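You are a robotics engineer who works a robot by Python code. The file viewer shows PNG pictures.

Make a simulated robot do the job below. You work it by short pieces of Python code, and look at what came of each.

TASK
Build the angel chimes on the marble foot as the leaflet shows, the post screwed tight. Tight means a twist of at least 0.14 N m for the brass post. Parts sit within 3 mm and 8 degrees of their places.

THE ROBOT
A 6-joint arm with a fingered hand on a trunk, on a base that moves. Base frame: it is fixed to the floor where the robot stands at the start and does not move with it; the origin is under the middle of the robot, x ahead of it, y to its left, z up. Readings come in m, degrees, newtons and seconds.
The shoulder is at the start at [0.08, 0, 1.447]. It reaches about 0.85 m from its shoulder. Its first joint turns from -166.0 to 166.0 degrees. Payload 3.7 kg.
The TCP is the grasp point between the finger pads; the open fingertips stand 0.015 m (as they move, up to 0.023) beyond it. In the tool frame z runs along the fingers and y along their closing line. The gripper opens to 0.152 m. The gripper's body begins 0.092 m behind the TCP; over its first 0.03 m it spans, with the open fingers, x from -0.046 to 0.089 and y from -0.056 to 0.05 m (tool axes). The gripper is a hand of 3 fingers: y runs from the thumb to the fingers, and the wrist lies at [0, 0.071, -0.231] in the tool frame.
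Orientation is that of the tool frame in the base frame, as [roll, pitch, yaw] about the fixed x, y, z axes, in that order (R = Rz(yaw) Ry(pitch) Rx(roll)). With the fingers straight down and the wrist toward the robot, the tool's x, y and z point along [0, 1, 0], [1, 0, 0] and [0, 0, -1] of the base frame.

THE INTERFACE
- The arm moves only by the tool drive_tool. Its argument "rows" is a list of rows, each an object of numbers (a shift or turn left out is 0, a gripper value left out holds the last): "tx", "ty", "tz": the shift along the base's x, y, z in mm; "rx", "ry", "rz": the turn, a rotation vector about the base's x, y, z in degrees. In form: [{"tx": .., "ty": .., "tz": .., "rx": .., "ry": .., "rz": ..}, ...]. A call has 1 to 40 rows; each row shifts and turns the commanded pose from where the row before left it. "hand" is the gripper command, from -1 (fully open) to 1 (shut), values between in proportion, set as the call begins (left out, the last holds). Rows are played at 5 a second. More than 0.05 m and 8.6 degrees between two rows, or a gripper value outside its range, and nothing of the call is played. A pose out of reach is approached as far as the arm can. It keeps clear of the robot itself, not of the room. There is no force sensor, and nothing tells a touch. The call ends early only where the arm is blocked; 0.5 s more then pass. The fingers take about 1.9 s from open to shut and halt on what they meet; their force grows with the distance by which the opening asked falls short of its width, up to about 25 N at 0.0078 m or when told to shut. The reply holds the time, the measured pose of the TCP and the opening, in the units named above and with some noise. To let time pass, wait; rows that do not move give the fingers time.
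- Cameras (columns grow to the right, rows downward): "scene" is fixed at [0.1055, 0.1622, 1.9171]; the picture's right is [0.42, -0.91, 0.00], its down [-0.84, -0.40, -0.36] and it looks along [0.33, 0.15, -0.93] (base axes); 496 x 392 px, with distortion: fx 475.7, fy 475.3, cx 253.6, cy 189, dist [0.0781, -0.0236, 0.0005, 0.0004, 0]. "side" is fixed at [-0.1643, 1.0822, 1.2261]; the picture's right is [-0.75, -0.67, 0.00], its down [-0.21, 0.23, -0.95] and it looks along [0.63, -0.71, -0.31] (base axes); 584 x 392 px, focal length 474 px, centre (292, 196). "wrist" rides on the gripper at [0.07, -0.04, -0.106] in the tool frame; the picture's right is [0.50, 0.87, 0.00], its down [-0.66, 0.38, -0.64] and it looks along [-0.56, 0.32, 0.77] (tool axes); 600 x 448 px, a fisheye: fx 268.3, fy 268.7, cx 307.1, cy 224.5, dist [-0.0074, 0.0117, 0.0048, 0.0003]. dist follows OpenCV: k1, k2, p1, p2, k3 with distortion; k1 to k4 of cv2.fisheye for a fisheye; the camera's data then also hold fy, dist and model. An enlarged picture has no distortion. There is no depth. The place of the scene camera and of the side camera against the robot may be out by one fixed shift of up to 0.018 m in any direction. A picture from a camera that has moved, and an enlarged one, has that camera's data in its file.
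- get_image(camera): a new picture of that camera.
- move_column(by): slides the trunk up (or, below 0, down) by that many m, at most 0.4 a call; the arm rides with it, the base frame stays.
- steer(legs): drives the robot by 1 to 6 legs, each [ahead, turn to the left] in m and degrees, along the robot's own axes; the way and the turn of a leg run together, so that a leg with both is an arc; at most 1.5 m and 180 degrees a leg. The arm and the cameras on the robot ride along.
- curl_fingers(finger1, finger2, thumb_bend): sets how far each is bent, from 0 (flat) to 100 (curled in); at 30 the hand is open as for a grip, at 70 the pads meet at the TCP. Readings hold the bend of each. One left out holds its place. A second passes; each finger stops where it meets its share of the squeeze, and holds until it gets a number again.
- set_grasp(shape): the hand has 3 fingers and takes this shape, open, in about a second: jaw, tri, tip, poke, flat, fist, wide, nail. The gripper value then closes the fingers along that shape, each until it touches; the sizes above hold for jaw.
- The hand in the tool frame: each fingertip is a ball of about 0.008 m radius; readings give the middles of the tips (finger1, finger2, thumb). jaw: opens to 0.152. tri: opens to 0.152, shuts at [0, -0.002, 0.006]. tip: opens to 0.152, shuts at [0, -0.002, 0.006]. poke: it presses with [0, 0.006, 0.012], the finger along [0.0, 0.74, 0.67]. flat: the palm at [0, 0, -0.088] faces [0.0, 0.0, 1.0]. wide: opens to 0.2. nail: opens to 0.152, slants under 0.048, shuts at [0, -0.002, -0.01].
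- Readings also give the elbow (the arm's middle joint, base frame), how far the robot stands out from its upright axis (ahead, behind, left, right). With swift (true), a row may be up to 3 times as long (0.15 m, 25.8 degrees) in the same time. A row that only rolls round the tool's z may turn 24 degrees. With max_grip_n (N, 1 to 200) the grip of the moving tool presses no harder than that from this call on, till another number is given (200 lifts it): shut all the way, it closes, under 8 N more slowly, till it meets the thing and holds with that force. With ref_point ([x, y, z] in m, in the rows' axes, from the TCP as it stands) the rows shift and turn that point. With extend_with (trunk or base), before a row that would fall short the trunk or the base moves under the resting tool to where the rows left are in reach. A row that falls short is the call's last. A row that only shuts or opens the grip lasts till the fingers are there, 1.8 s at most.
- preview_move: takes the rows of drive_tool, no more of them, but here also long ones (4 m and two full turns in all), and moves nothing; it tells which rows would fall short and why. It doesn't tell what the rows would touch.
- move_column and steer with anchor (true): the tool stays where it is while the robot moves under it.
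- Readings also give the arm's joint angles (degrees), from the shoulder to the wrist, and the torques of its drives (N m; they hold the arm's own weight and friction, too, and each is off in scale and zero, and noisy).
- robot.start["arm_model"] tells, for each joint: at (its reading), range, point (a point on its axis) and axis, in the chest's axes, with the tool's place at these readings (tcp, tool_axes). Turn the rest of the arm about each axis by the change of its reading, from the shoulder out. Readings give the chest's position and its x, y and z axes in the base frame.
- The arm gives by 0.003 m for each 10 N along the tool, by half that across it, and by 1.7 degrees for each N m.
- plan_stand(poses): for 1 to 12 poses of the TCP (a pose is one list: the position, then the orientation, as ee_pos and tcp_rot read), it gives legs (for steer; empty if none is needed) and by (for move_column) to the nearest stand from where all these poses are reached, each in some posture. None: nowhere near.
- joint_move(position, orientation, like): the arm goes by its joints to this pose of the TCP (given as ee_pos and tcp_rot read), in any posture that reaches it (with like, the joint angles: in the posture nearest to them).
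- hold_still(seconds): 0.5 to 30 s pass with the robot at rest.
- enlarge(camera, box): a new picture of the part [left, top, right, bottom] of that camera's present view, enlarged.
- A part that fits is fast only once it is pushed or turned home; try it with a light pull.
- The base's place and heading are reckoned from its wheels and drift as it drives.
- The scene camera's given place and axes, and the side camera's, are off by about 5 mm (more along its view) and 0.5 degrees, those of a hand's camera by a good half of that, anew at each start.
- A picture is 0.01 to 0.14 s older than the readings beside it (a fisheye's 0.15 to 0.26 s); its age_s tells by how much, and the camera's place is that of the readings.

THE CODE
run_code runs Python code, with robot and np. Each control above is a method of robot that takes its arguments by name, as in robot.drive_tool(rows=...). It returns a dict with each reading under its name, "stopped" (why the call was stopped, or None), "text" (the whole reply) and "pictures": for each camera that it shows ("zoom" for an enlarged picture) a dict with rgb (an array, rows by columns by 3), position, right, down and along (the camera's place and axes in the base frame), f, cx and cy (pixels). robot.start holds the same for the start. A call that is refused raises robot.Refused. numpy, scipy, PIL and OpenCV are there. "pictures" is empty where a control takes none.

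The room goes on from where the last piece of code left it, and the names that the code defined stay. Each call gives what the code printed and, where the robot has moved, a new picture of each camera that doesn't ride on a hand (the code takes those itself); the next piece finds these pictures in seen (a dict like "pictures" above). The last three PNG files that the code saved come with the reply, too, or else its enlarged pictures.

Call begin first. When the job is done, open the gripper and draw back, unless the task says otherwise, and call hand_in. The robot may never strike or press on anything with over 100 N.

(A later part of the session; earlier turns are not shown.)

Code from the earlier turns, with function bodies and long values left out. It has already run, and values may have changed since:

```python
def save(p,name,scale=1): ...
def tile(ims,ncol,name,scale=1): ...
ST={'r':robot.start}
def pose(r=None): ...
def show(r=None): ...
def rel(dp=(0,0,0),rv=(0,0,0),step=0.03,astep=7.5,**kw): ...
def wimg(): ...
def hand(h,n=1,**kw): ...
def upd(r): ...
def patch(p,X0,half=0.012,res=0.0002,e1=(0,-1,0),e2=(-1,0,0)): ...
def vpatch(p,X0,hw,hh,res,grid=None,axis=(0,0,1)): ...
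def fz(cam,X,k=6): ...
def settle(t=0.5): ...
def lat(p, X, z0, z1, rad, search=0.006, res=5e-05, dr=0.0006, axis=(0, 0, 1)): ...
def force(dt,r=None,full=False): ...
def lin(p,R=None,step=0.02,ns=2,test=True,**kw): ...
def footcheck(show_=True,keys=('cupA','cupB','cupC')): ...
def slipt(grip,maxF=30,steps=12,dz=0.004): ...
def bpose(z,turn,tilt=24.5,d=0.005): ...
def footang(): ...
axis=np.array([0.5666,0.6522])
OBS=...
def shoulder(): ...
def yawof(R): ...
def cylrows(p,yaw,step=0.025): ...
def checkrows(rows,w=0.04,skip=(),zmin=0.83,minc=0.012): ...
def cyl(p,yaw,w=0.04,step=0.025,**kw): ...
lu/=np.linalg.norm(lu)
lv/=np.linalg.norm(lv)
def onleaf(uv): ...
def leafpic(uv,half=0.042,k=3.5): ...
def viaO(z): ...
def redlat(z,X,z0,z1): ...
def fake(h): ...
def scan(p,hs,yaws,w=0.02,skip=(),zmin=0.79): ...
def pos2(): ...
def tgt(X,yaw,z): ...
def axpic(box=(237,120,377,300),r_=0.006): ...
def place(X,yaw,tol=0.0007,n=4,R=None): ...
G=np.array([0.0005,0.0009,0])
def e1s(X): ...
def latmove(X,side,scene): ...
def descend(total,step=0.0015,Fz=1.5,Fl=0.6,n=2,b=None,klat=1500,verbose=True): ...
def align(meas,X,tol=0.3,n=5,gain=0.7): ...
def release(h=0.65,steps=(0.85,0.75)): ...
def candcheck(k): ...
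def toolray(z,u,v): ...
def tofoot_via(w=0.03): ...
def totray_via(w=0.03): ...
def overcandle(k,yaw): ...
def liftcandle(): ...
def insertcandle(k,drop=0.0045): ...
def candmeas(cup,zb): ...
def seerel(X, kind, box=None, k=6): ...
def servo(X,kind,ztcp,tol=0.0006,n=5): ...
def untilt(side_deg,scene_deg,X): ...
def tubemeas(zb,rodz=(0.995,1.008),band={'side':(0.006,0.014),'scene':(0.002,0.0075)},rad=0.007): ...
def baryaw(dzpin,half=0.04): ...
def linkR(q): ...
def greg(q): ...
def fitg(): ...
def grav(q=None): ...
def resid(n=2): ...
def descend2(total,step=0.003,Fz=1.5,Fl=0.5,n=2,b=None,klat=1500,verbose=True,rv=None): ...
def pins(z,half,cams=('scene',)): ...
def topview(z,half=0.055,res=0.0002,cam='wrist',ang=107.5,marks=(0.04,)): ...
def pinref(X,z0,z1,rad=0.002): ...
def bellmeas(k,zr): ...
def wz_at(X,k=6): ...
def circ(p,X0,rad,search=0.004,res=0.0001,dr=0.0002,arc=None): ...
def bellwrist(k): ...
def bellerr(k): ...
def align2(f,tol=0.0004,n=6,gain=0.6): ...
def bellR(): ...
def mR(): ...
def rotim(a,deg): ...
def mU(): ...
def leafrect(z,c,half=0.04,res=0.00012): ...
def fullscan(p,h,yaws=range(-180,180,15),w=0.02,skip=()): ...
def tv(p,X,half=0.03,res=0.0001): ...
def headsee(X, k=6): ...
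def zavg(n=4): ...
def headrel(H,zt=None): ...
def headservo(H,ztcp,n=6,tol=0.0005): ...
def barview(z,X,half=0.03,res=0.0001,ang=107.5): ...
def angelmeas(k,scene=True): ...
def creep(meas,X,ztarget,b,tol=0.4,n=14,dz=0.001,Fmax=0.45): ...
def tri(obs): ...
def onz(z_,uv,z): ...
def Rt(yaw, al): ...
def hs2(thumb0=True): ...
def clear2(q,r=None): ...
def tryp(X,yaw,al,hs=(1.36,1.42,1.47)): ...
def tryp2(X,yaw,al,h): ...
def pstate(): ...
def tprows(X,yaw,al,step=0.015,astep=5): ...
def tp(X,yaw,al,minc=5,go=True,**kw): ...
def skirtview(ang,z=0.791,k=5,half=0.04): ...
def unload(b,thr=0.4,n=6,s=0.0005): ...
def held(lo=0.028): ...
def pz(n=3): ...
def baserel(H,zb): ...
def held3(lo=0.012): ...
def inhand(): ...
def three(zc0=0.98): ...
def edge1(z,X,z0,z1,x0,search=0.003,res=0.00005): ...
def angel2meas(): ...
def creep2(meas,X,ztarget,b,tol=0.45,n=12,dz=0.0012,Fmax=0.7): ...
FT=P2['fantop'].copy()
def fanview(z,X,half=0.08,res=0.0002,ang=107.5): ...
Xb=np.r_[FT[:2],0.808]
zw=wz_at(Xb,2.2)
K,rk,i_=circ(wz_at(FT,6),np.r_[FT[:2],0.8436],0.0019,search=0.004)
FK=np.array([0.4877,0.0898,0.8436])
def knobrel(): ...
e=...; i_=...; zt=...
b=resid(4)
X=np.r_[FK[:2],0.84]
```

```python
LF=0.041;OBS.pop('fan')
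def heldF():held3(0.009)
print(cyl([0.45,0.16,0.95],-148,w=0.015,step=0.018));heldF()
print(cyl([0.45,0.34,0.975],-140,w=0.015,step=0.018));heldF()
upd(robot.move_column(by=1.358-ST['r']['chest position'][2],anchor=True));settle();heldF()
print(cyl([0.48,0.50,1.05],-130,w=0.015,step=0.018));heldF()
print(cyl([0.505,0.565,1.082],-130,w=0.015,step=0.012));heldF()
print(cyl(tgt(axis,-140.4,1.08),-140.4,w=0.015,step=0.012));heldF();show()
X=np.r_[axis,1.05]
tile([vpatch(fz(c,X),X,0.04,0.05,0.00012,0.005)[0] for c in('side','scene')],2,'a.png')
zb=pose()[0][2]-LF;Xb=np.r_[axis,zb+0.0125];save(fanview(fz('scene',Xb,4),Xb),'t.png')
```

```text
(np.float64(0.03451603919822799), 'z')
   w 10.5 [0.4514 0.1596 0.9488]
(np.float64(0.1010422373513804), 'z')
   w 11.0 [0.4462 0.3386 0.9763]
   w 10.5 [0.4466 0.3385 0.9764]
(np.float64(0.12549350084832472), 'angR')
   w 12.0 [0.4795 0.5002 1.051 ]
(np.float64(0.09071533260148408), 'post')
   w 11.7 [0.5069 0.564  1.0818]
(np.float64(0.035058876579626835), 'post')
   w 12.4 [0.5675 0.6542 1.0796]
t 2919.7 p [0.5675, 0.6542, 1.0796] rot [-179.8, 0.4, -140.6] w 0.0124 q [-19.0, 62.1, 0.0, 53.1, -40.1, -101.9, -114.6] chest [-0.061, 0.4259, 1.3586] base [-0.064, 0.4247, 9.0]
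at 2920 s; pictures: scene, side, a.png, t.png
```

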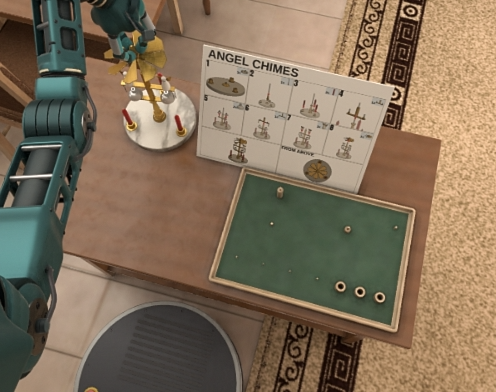

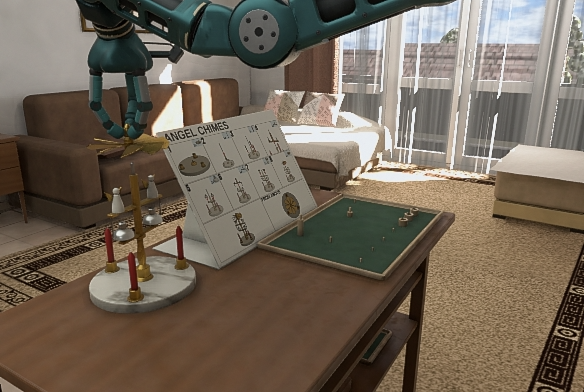

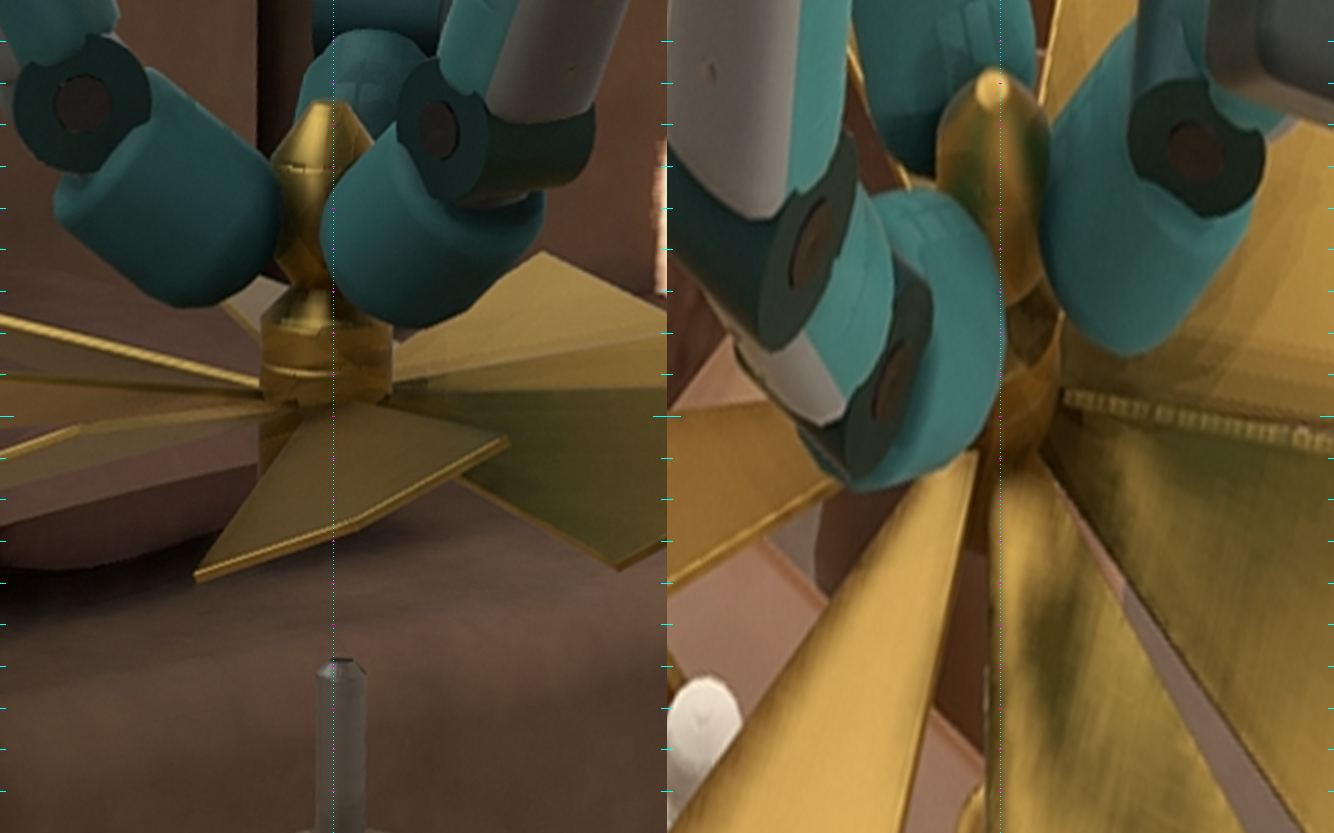

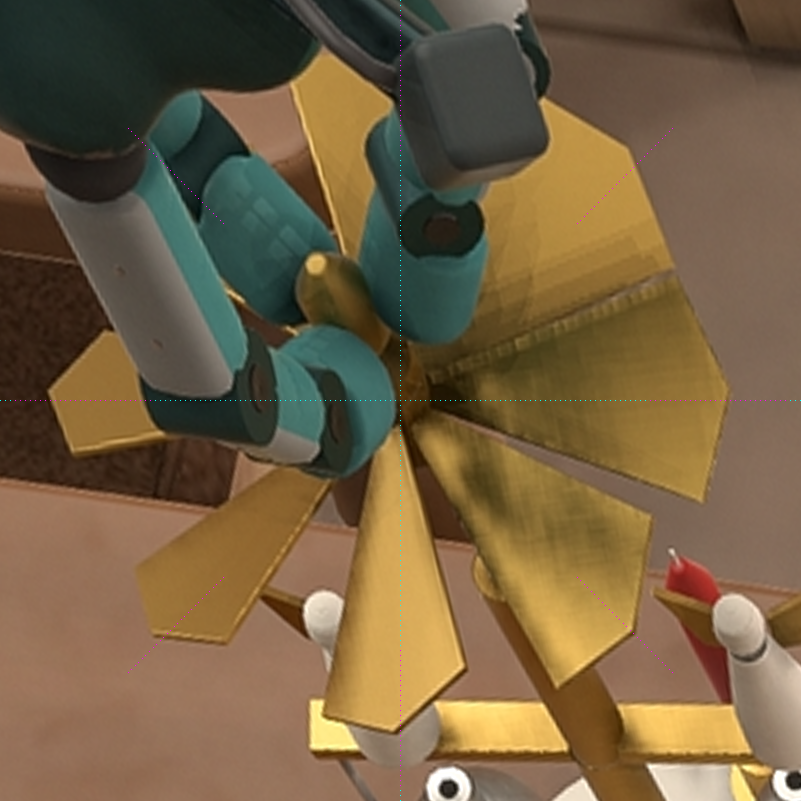

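```python
def fanmeas():
    zb=pose()[0][2]-LF;X=np.r_[axis,zb+0.015];zs=fz('side',X);zc_=fz('scene',X)
    hub=lat(zs,axis,zb+0.016,zb+0.021,0.0079,search=0.004,dr=0.0002)[0]
    kn=lat(zc_,axis,zb+0.0405,zb+0.045,0.0067,search=0.004,dr=0.0002)[0]
    o=np.array([hub*1000-0.96-0.15,kn*1000-1.15+0.1]);print('fan offset',o.round(2))
    return o,[vpatch(z,np.r_[axis,1.035],0.04,0.05,0.00012,0.005)[0] for z in(zs,zc_)]
d=latmove(np.r_[axis,1.03],1.8,1.9)*0.7
rel([d[0],d[1],-0.013],step=0.005);settle(0.7)
o,ims=align(fanmeas,np.r_[axis,1.03],tol=0.45,n=6,gain=0.55);o,ims=fanmeas();show();tile(ims,2,'a.png')
```

```text
fan offset [-0.86 -1.7 ]
fan offset [-0.41 -0.7 ]
fan offset [ 0.89 -0.15]
fan offset [-0.16  0.25]
fan offset [-0.16  0.25]
t 2925.4 p [0.5687, 0.6517, 1.0665] rot [-179.8, 0.4, -140.6] w 0.0121 q [-18.7, 61.0, 0.0, 52.6, -39.8, -100.5, -113.7] chest [-0.061, 0.4258, 1.3586] base [-0.064, 0.4247, 9.0]
at 2925 s; pictures: scene, side, a.png
```

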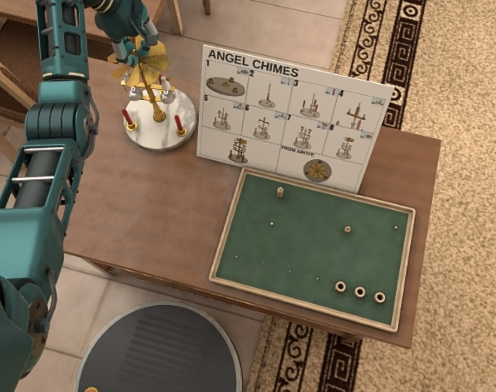

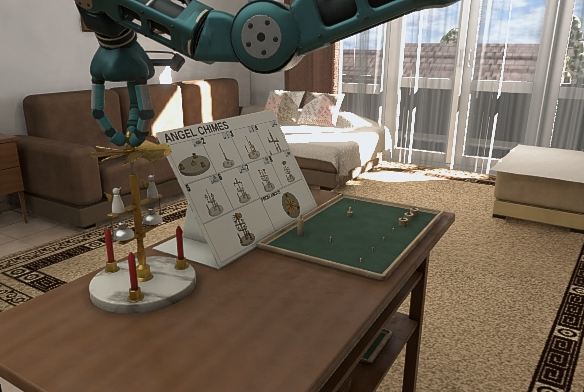

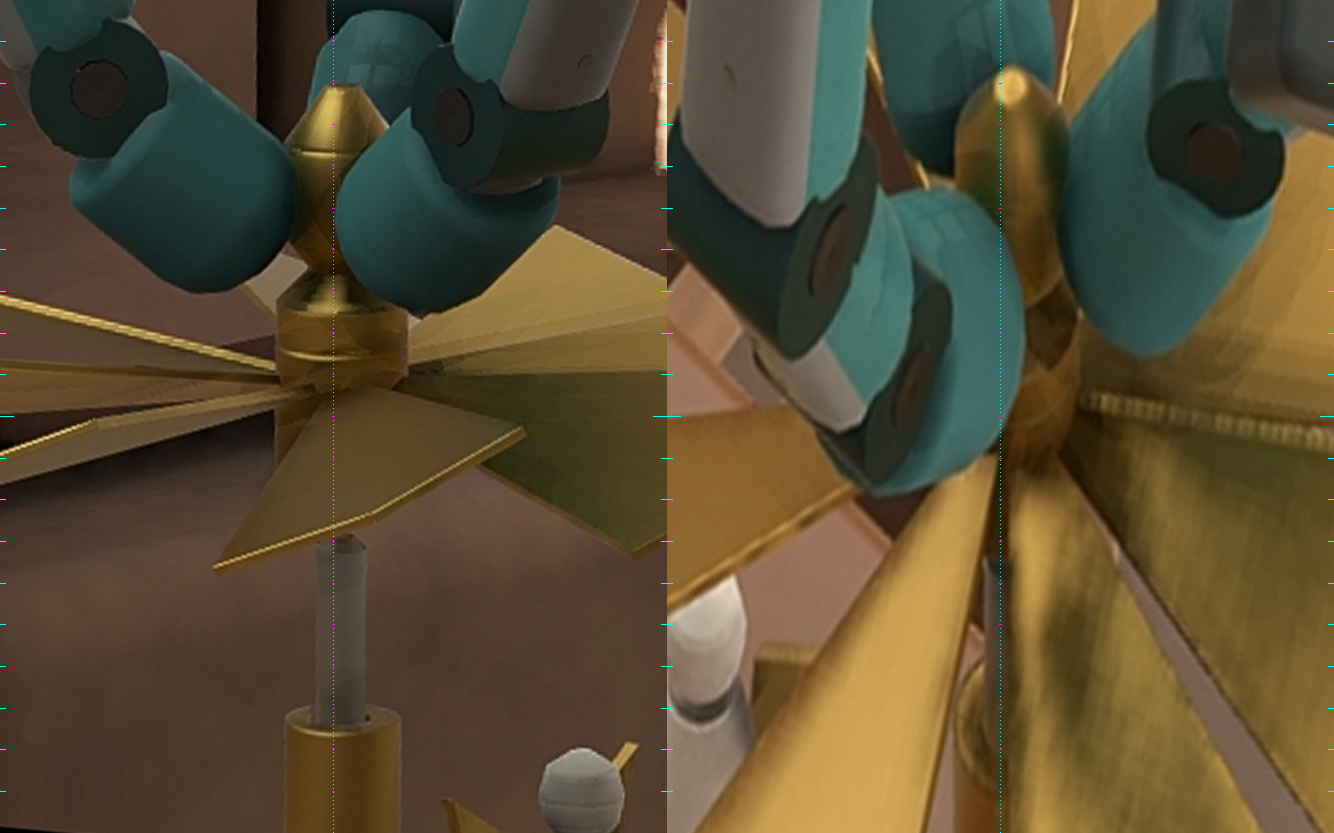

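```python
F,b=descend2(0.030,step=0.002,Fz=1.0,Fl=0.4)
o,ims=fanmeas();show();tile(ims,2,'a.png')
```

```text
2.0 z 1.0636 [0.03 0.04 0.12]
  4.0 z 1.0619 [-0.06  0.03  0.1 ]
  6.0 z 1.0608 [ 0.06  0.04 -0.05]
  8.0 z 1.0582 [-0.01  0.11  0.17]
  10.0 z 1.0574 [-0.19  0.04  0.29]
  12.0 z 1.0554 [-0.34  0.39 -0.09]
  14.0 z 1.0535 [-0.09 -0.06 -0.05]
  16.0 z 1.0507 [0.01 0.01 0.06]
  18.0 z 1.0481 [-0.02  0.01  0.14]
  20.0 z 1.0470 [-0.16 -0.02  0.13]
  22.0 z 1.0448 [-0.2  -0.12  0.09]
  24.0 z 1.0423 [-0.01  0.4   0.41]
  26.0 z 1.0415 [ 0.3  -0.02  2.56]
fan offset [0.29 0.4 ]
t 2956.5 p [0.5678, 0.6503, 1.0415] rot [-179.8, 0.5, -140.6] w 0.0117 q [-18.6, 59.5, 0.0, 50.6, -39.5, -97.8, -111.5] chest [-0.0623, 0.4246, 1.3581] base [-0.064, 0.4247, 9.0]
at 2956 s; pictures: scene, side, a.png
```

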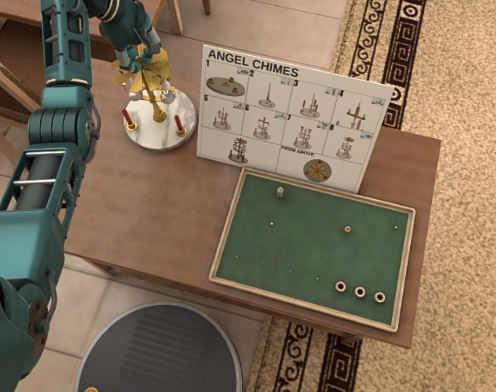

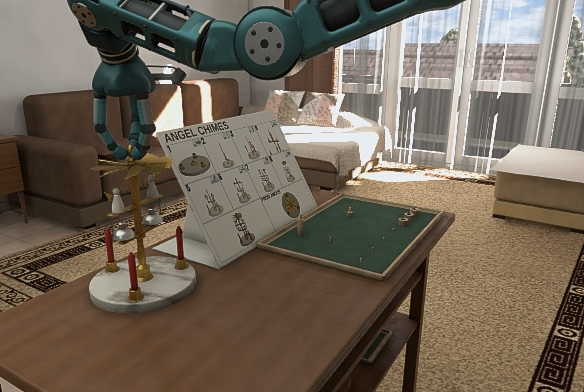

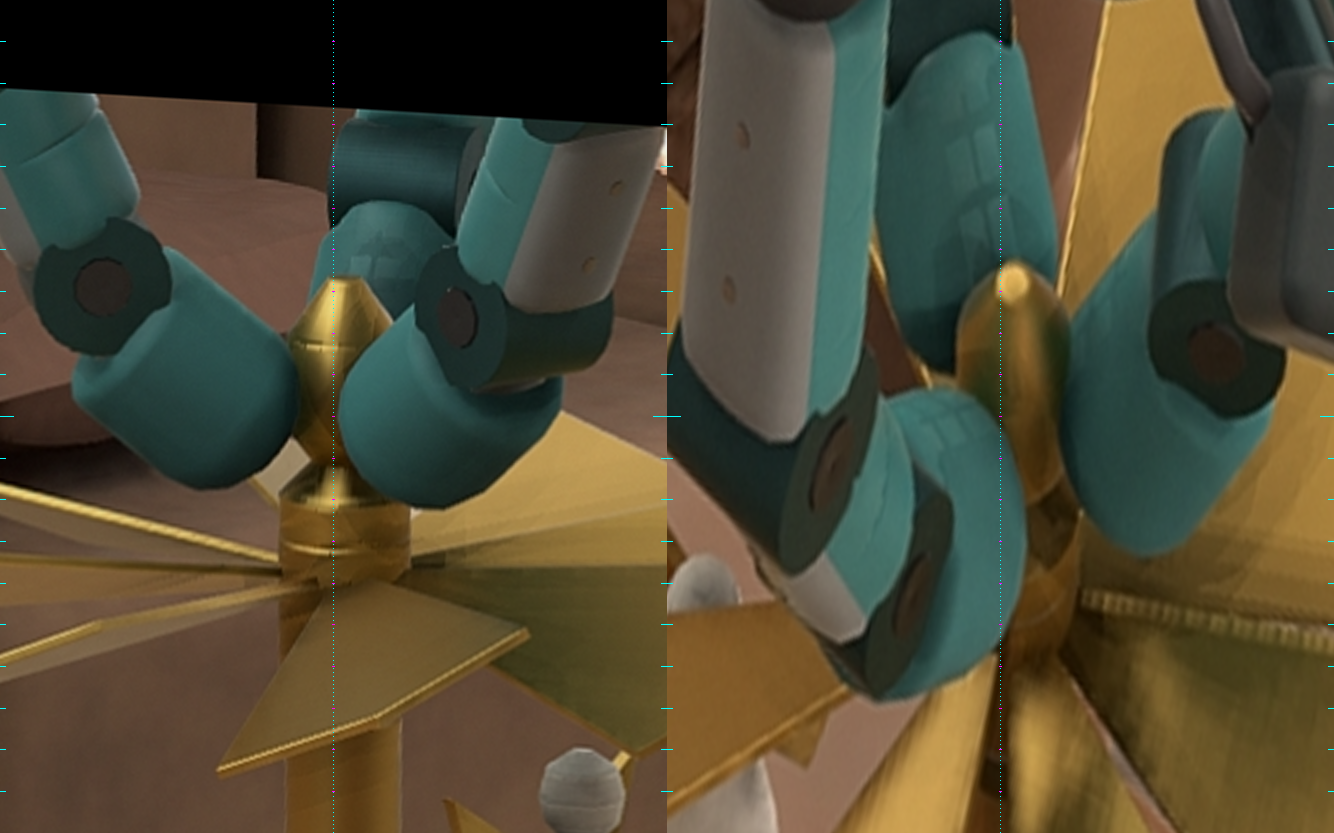

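```python
unload(b,thr=0.6)
Xb=np.r_[axis,1.0155];i0=fanview(fz('scene',Xb,4),Xb)
release(0.58,steps=(0.85,0.75,0.66));show();print(force(resid(2)-b))
p,R=pose();lin([p[0],p[1],1.095],step=0.01);show()
X=np.r_[axis,1.02]
tile([i0,fanview(fz('scene',Xb,4),Xb)],2,'t.png')
save(vpatch(fz('side',X,5),X,0.08,0.055,0.00016,0.005)[0],'a.png')
```

```text
F [0.38 0.01 2.53] z 1.0353
  F [ 0.42 -0.29  2.44] z 1.0353
  F [ 0.54 -0.53  2.23] z 1.0353
  F [ 0.32 -0.06  1.18] z 1.0356
  F [0.03 0.3  0.68] z 1.0359
  F [ 0.59 -0.28  0.5 ] z 1.0364
t 2973.4 p [0.5675, 0.6512, 1.0424] rot [-179.8, 0.4, -140.6] w 0.0314 q [-18.8, 59.3, 0.0, 51.1, -39.5, -98.1, -111.6] chest [-0.0586, 0.4258, 1.3578] base [-0.064, 0.4247, 9.0]
[-0.0062  0.0203  0.4737]
t 2976.7 p [0.5677, 0.6526, 1.097] rot [-179.8, 0.4, -140.6] w 0.0314 q [-18.8, 63.5, 0.0, 53.9, -40.4, -103.5, -116.1] chest [-0.0586, 0.4258, 1.3578] base [-0.064, 0.4247, 9.0]
at 2977 s; pictures: scene, side, t.png, a.png
```

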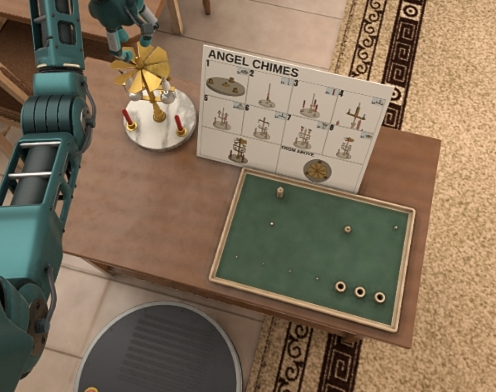

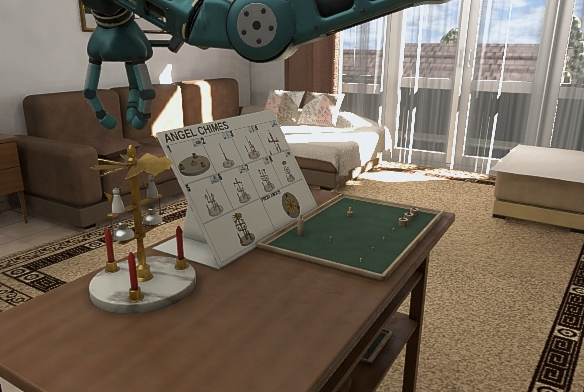

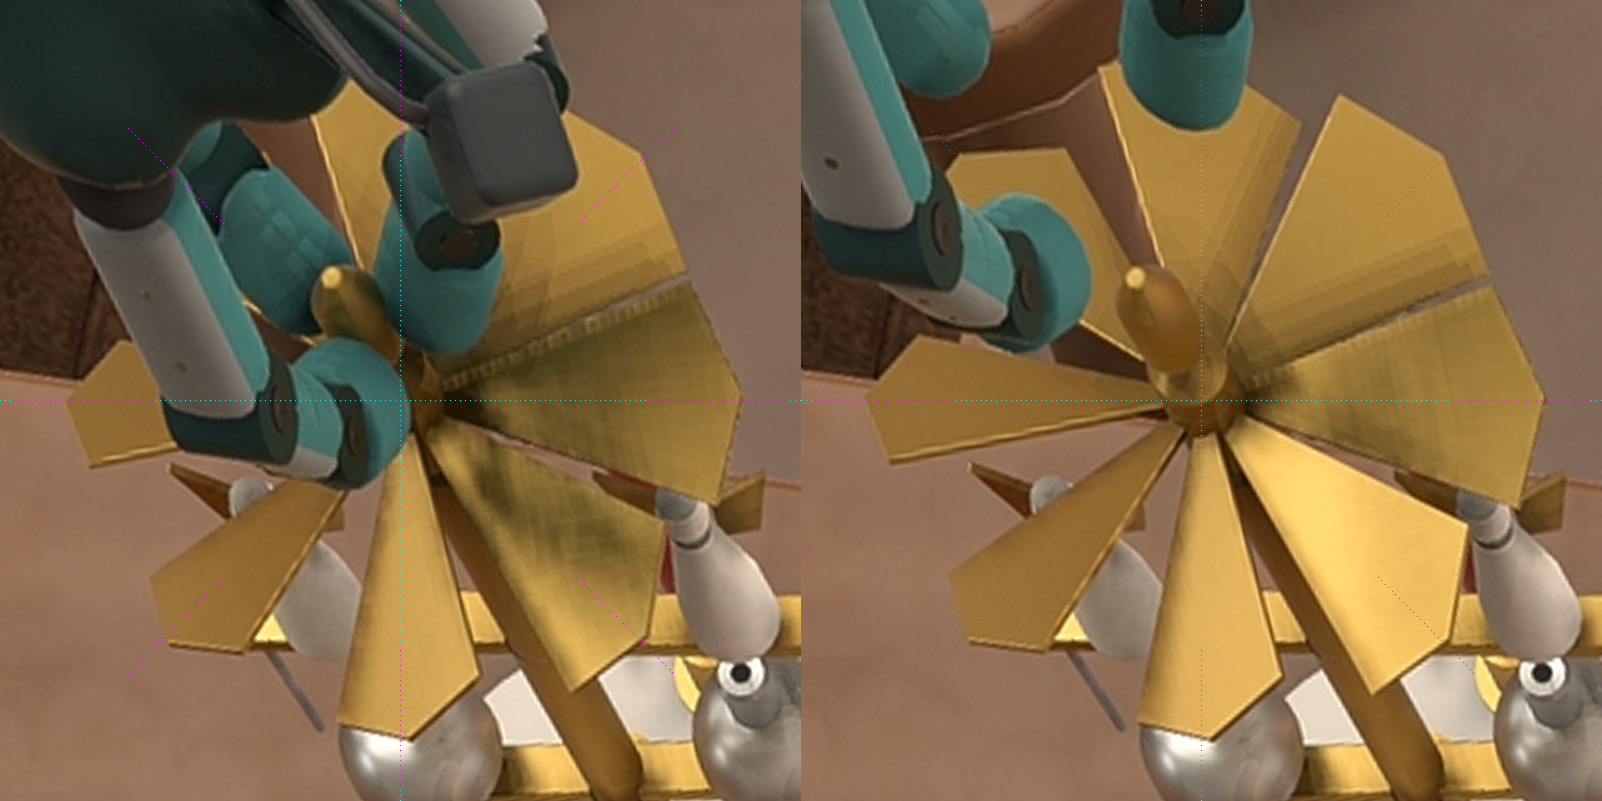

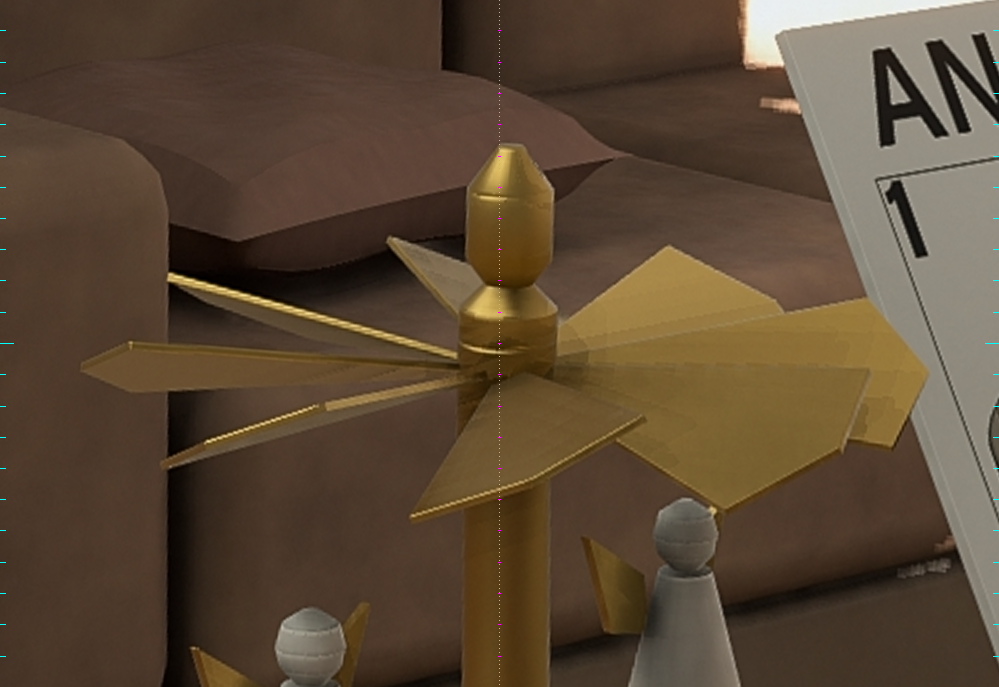

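```python
OBS['fan2']=(np.r_[axis,1.0],np.r_[axis,1.001],0.001)
OBS['knob']=(np.r_[axis,1.02],np.r_[axis,1.046],0.008)
print(cyl([0.52,0.57,1.093],-130,w=0.032))
print(cyl([0.47,0.47,1.05],-128,w=0.032))
print(cyl([0.44,0.36,0.97],-145,w=0.032))
print(cyl([0.44,0.34,0.88],-150,w=0.032))
Xf=onleaf((239,150));print(Xf)
z=wz_at(Xf,5);save(patch(z,Xf,0.042,0.00008,lu,-lv)[0],'a.png');save(wimg(),'w.png')
X=np.r_[axis,0.92];save(vpatch(fz('side',X,2.4),X,0.11,0.15,0.0003,0.01)[0],'b.png')
```

```text
(np.float64(0.021149097447327625), 'knob')
(np.float64(0.07852945691138491), 'knob')
(np.float64(0.12120985263074213), 'z')
(np.float64(0.030273298408609373), 'z')
[0.5564 0.4131 0.823 ]
at 2986 s; pictures: scene, side, a.png, w.png, b.png
```

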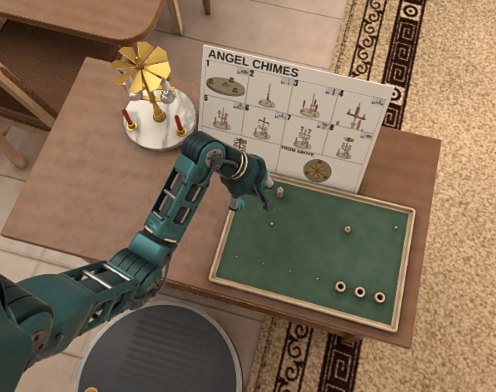

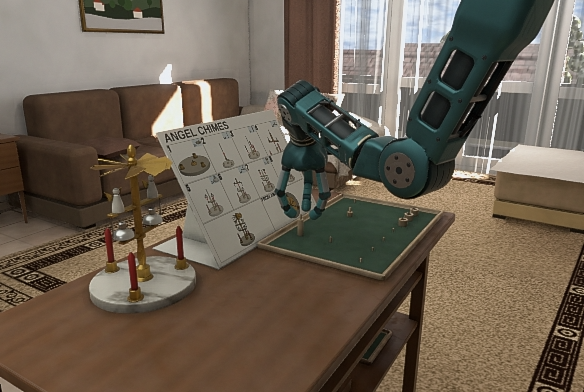

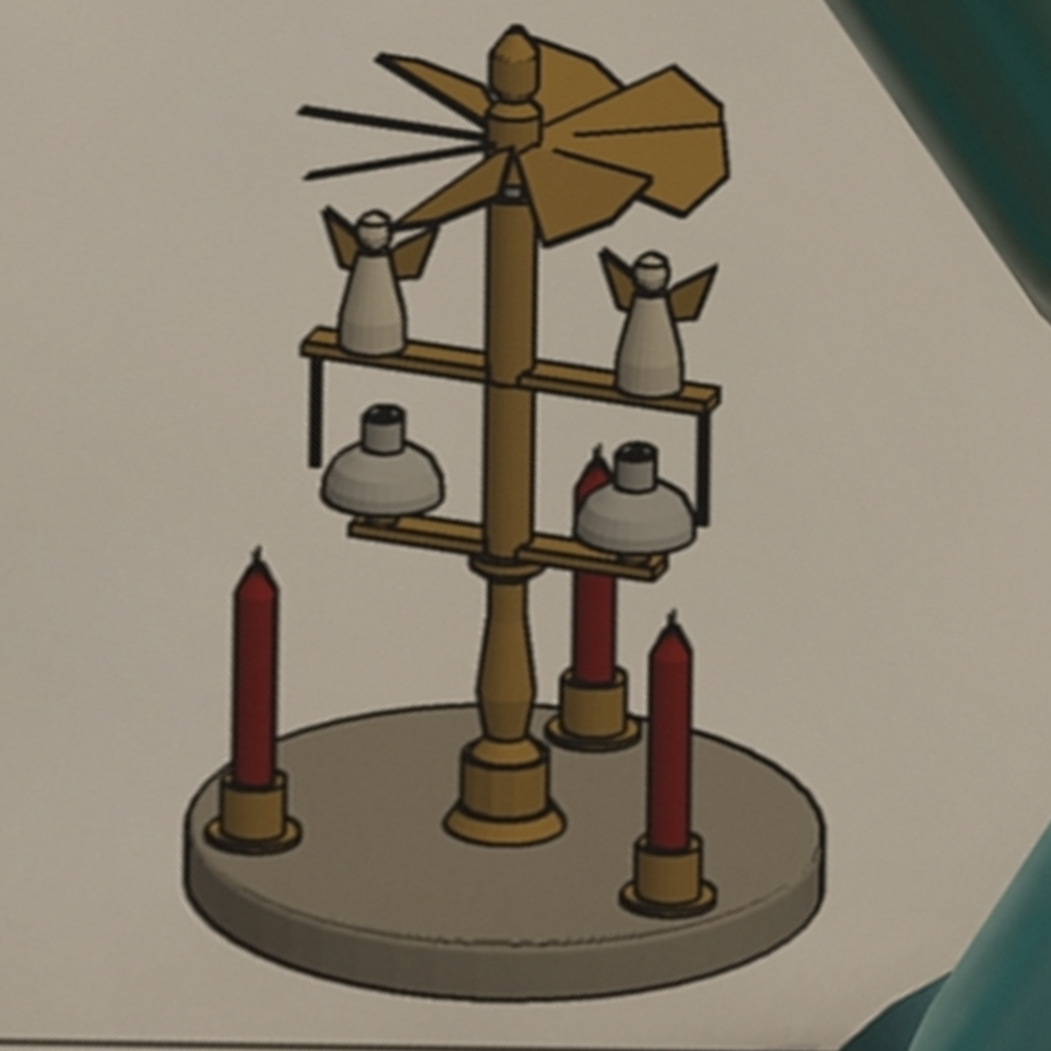

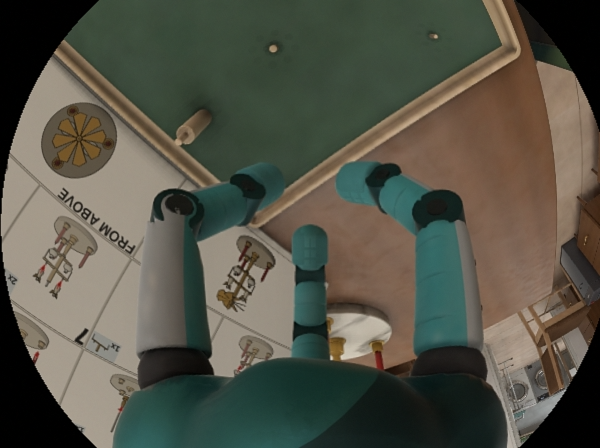

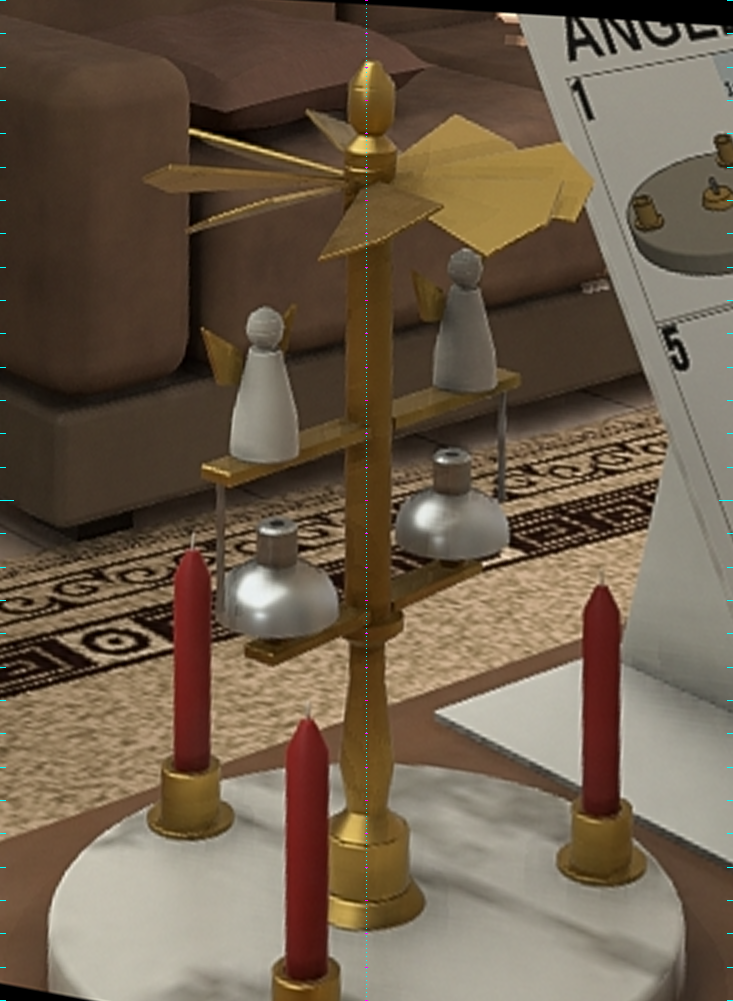

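```python
print(cyl([0.40,0.26,0.97],-150,w=0.032))
upd(robot.move_column(by=0.10));settle()
hand(-1,10,max_grip_n=20);settle(3.0);show()
Xb=np.r_[axis,1.0155];t1=fanview(fz('scene',Xb,4),Xb,half=0.1,res=0.00025)
t2=fanview(fz('scene',np.r_[axis,0.9],3),np.r_[axis,0.9235],half=0.1,res=0.00025)
tile([t1,t2],2,'t.png')
X=np.r_[axis,0.91];save(vpatch(fz('side',X,2.1),X,0.12,0.16,0.0003,0.01)[0],'b.png')
try:print(footcheck(False))
except Exception as e:print('footcheck',e)
```

```text
(np.float64(0.05047720446055581), 'z')
t 2996.9 p [0.4018, 0.2612, 1.0692] rot [-179.9, -0.2, -150.1] w 0.1498 q [27.6, 20.2, 0.0, 112.4, -25.7, -99.5, -150.3] chest [-0.0606, 0.4247, 1.4565] base [-0.064, 0.4247, 9.0]
{'cupA': array([-8.1   , -5.9139]), 'cupB': array([-0.0164, -0.1774]), 'cupC': array([-0.1751, -0.2547])}
at 2997 s; pictures: scene, side, t.png, b.png
```

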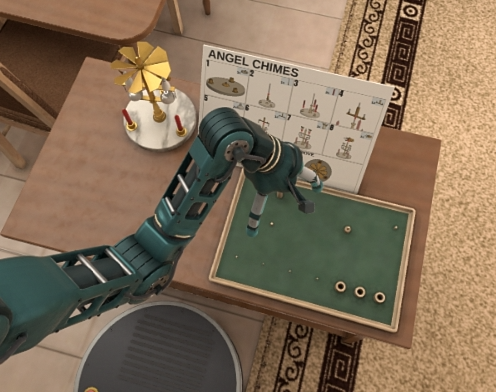

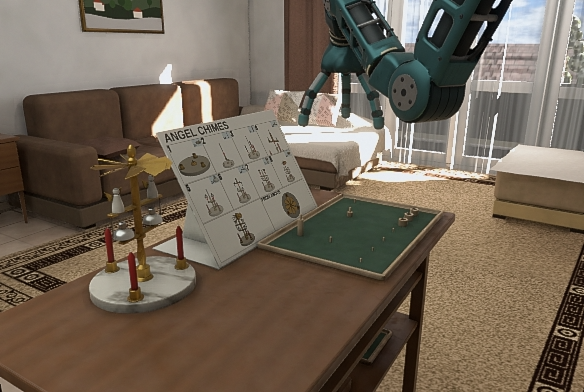

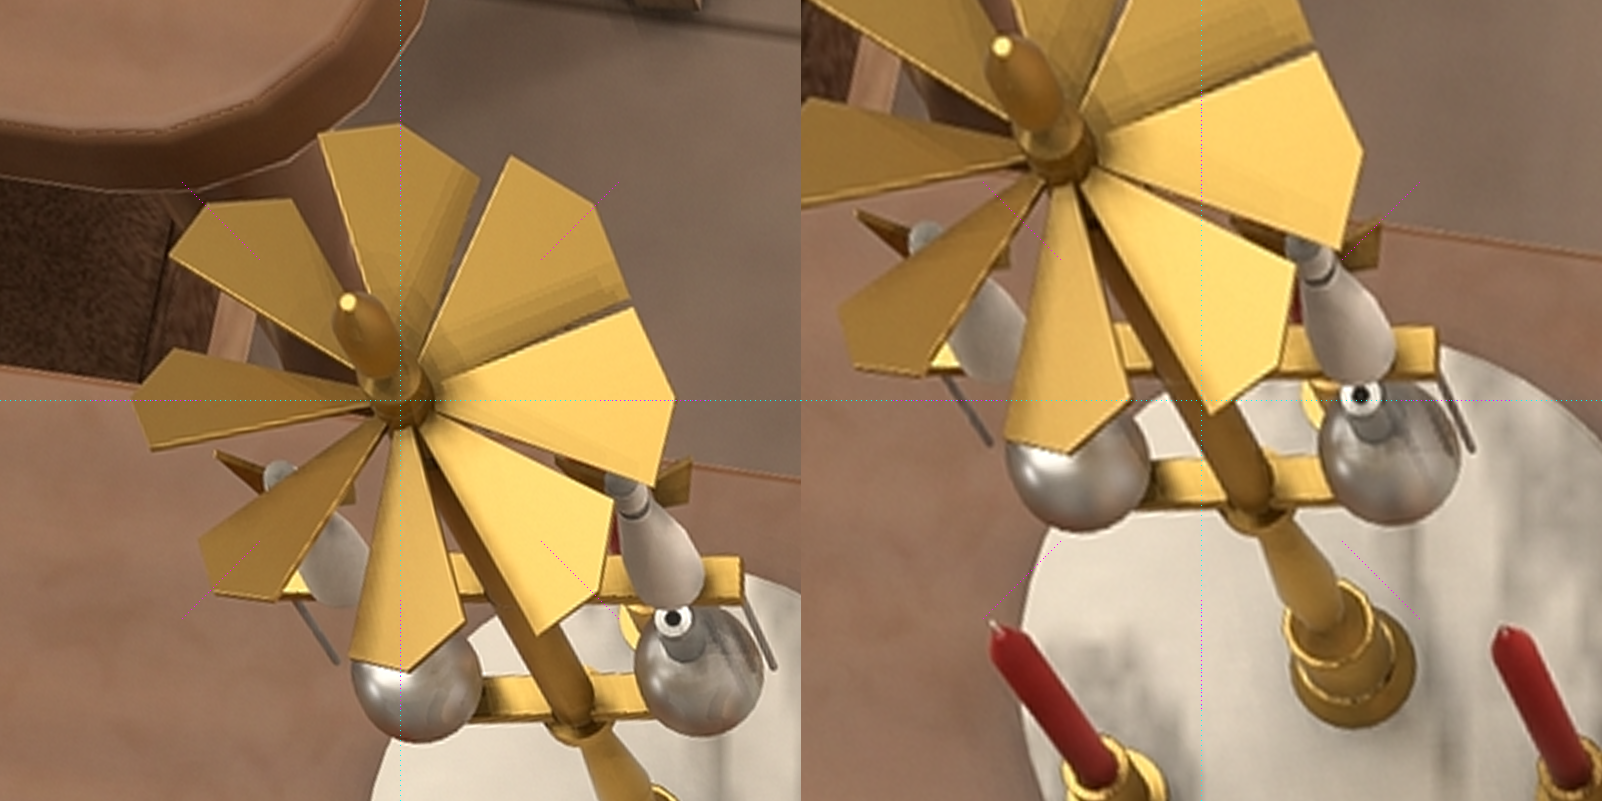

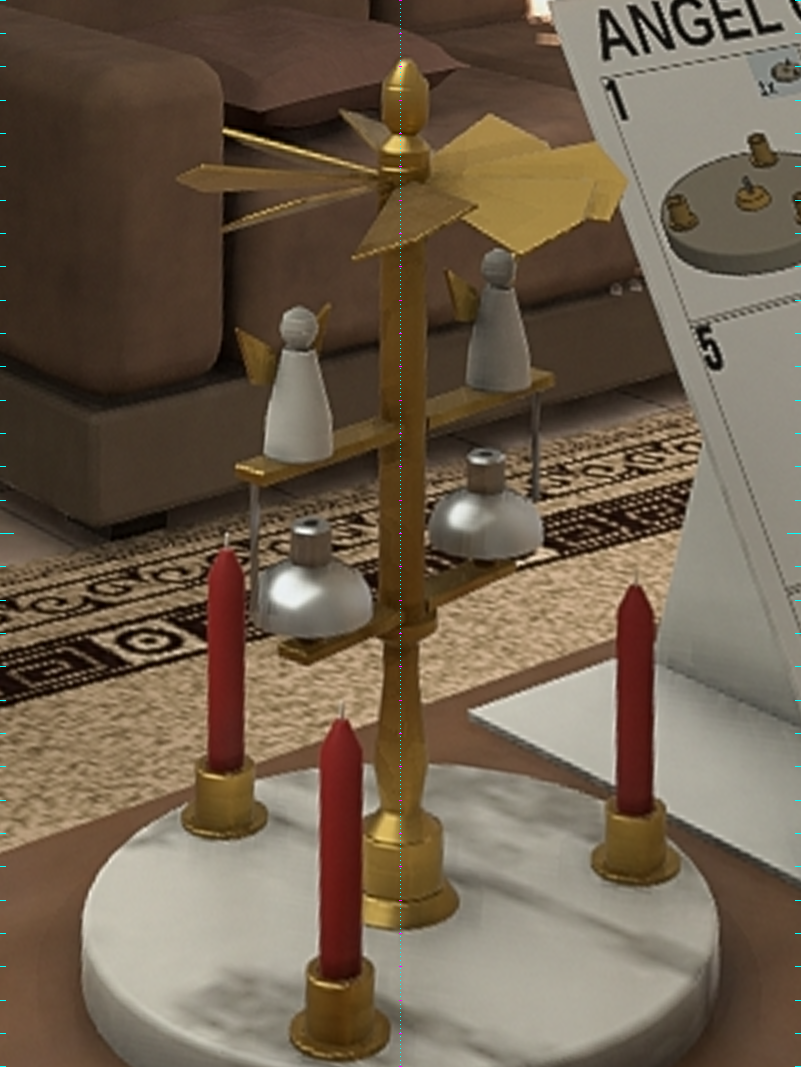

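Request:
hand_in()

```text
Handed in.
```

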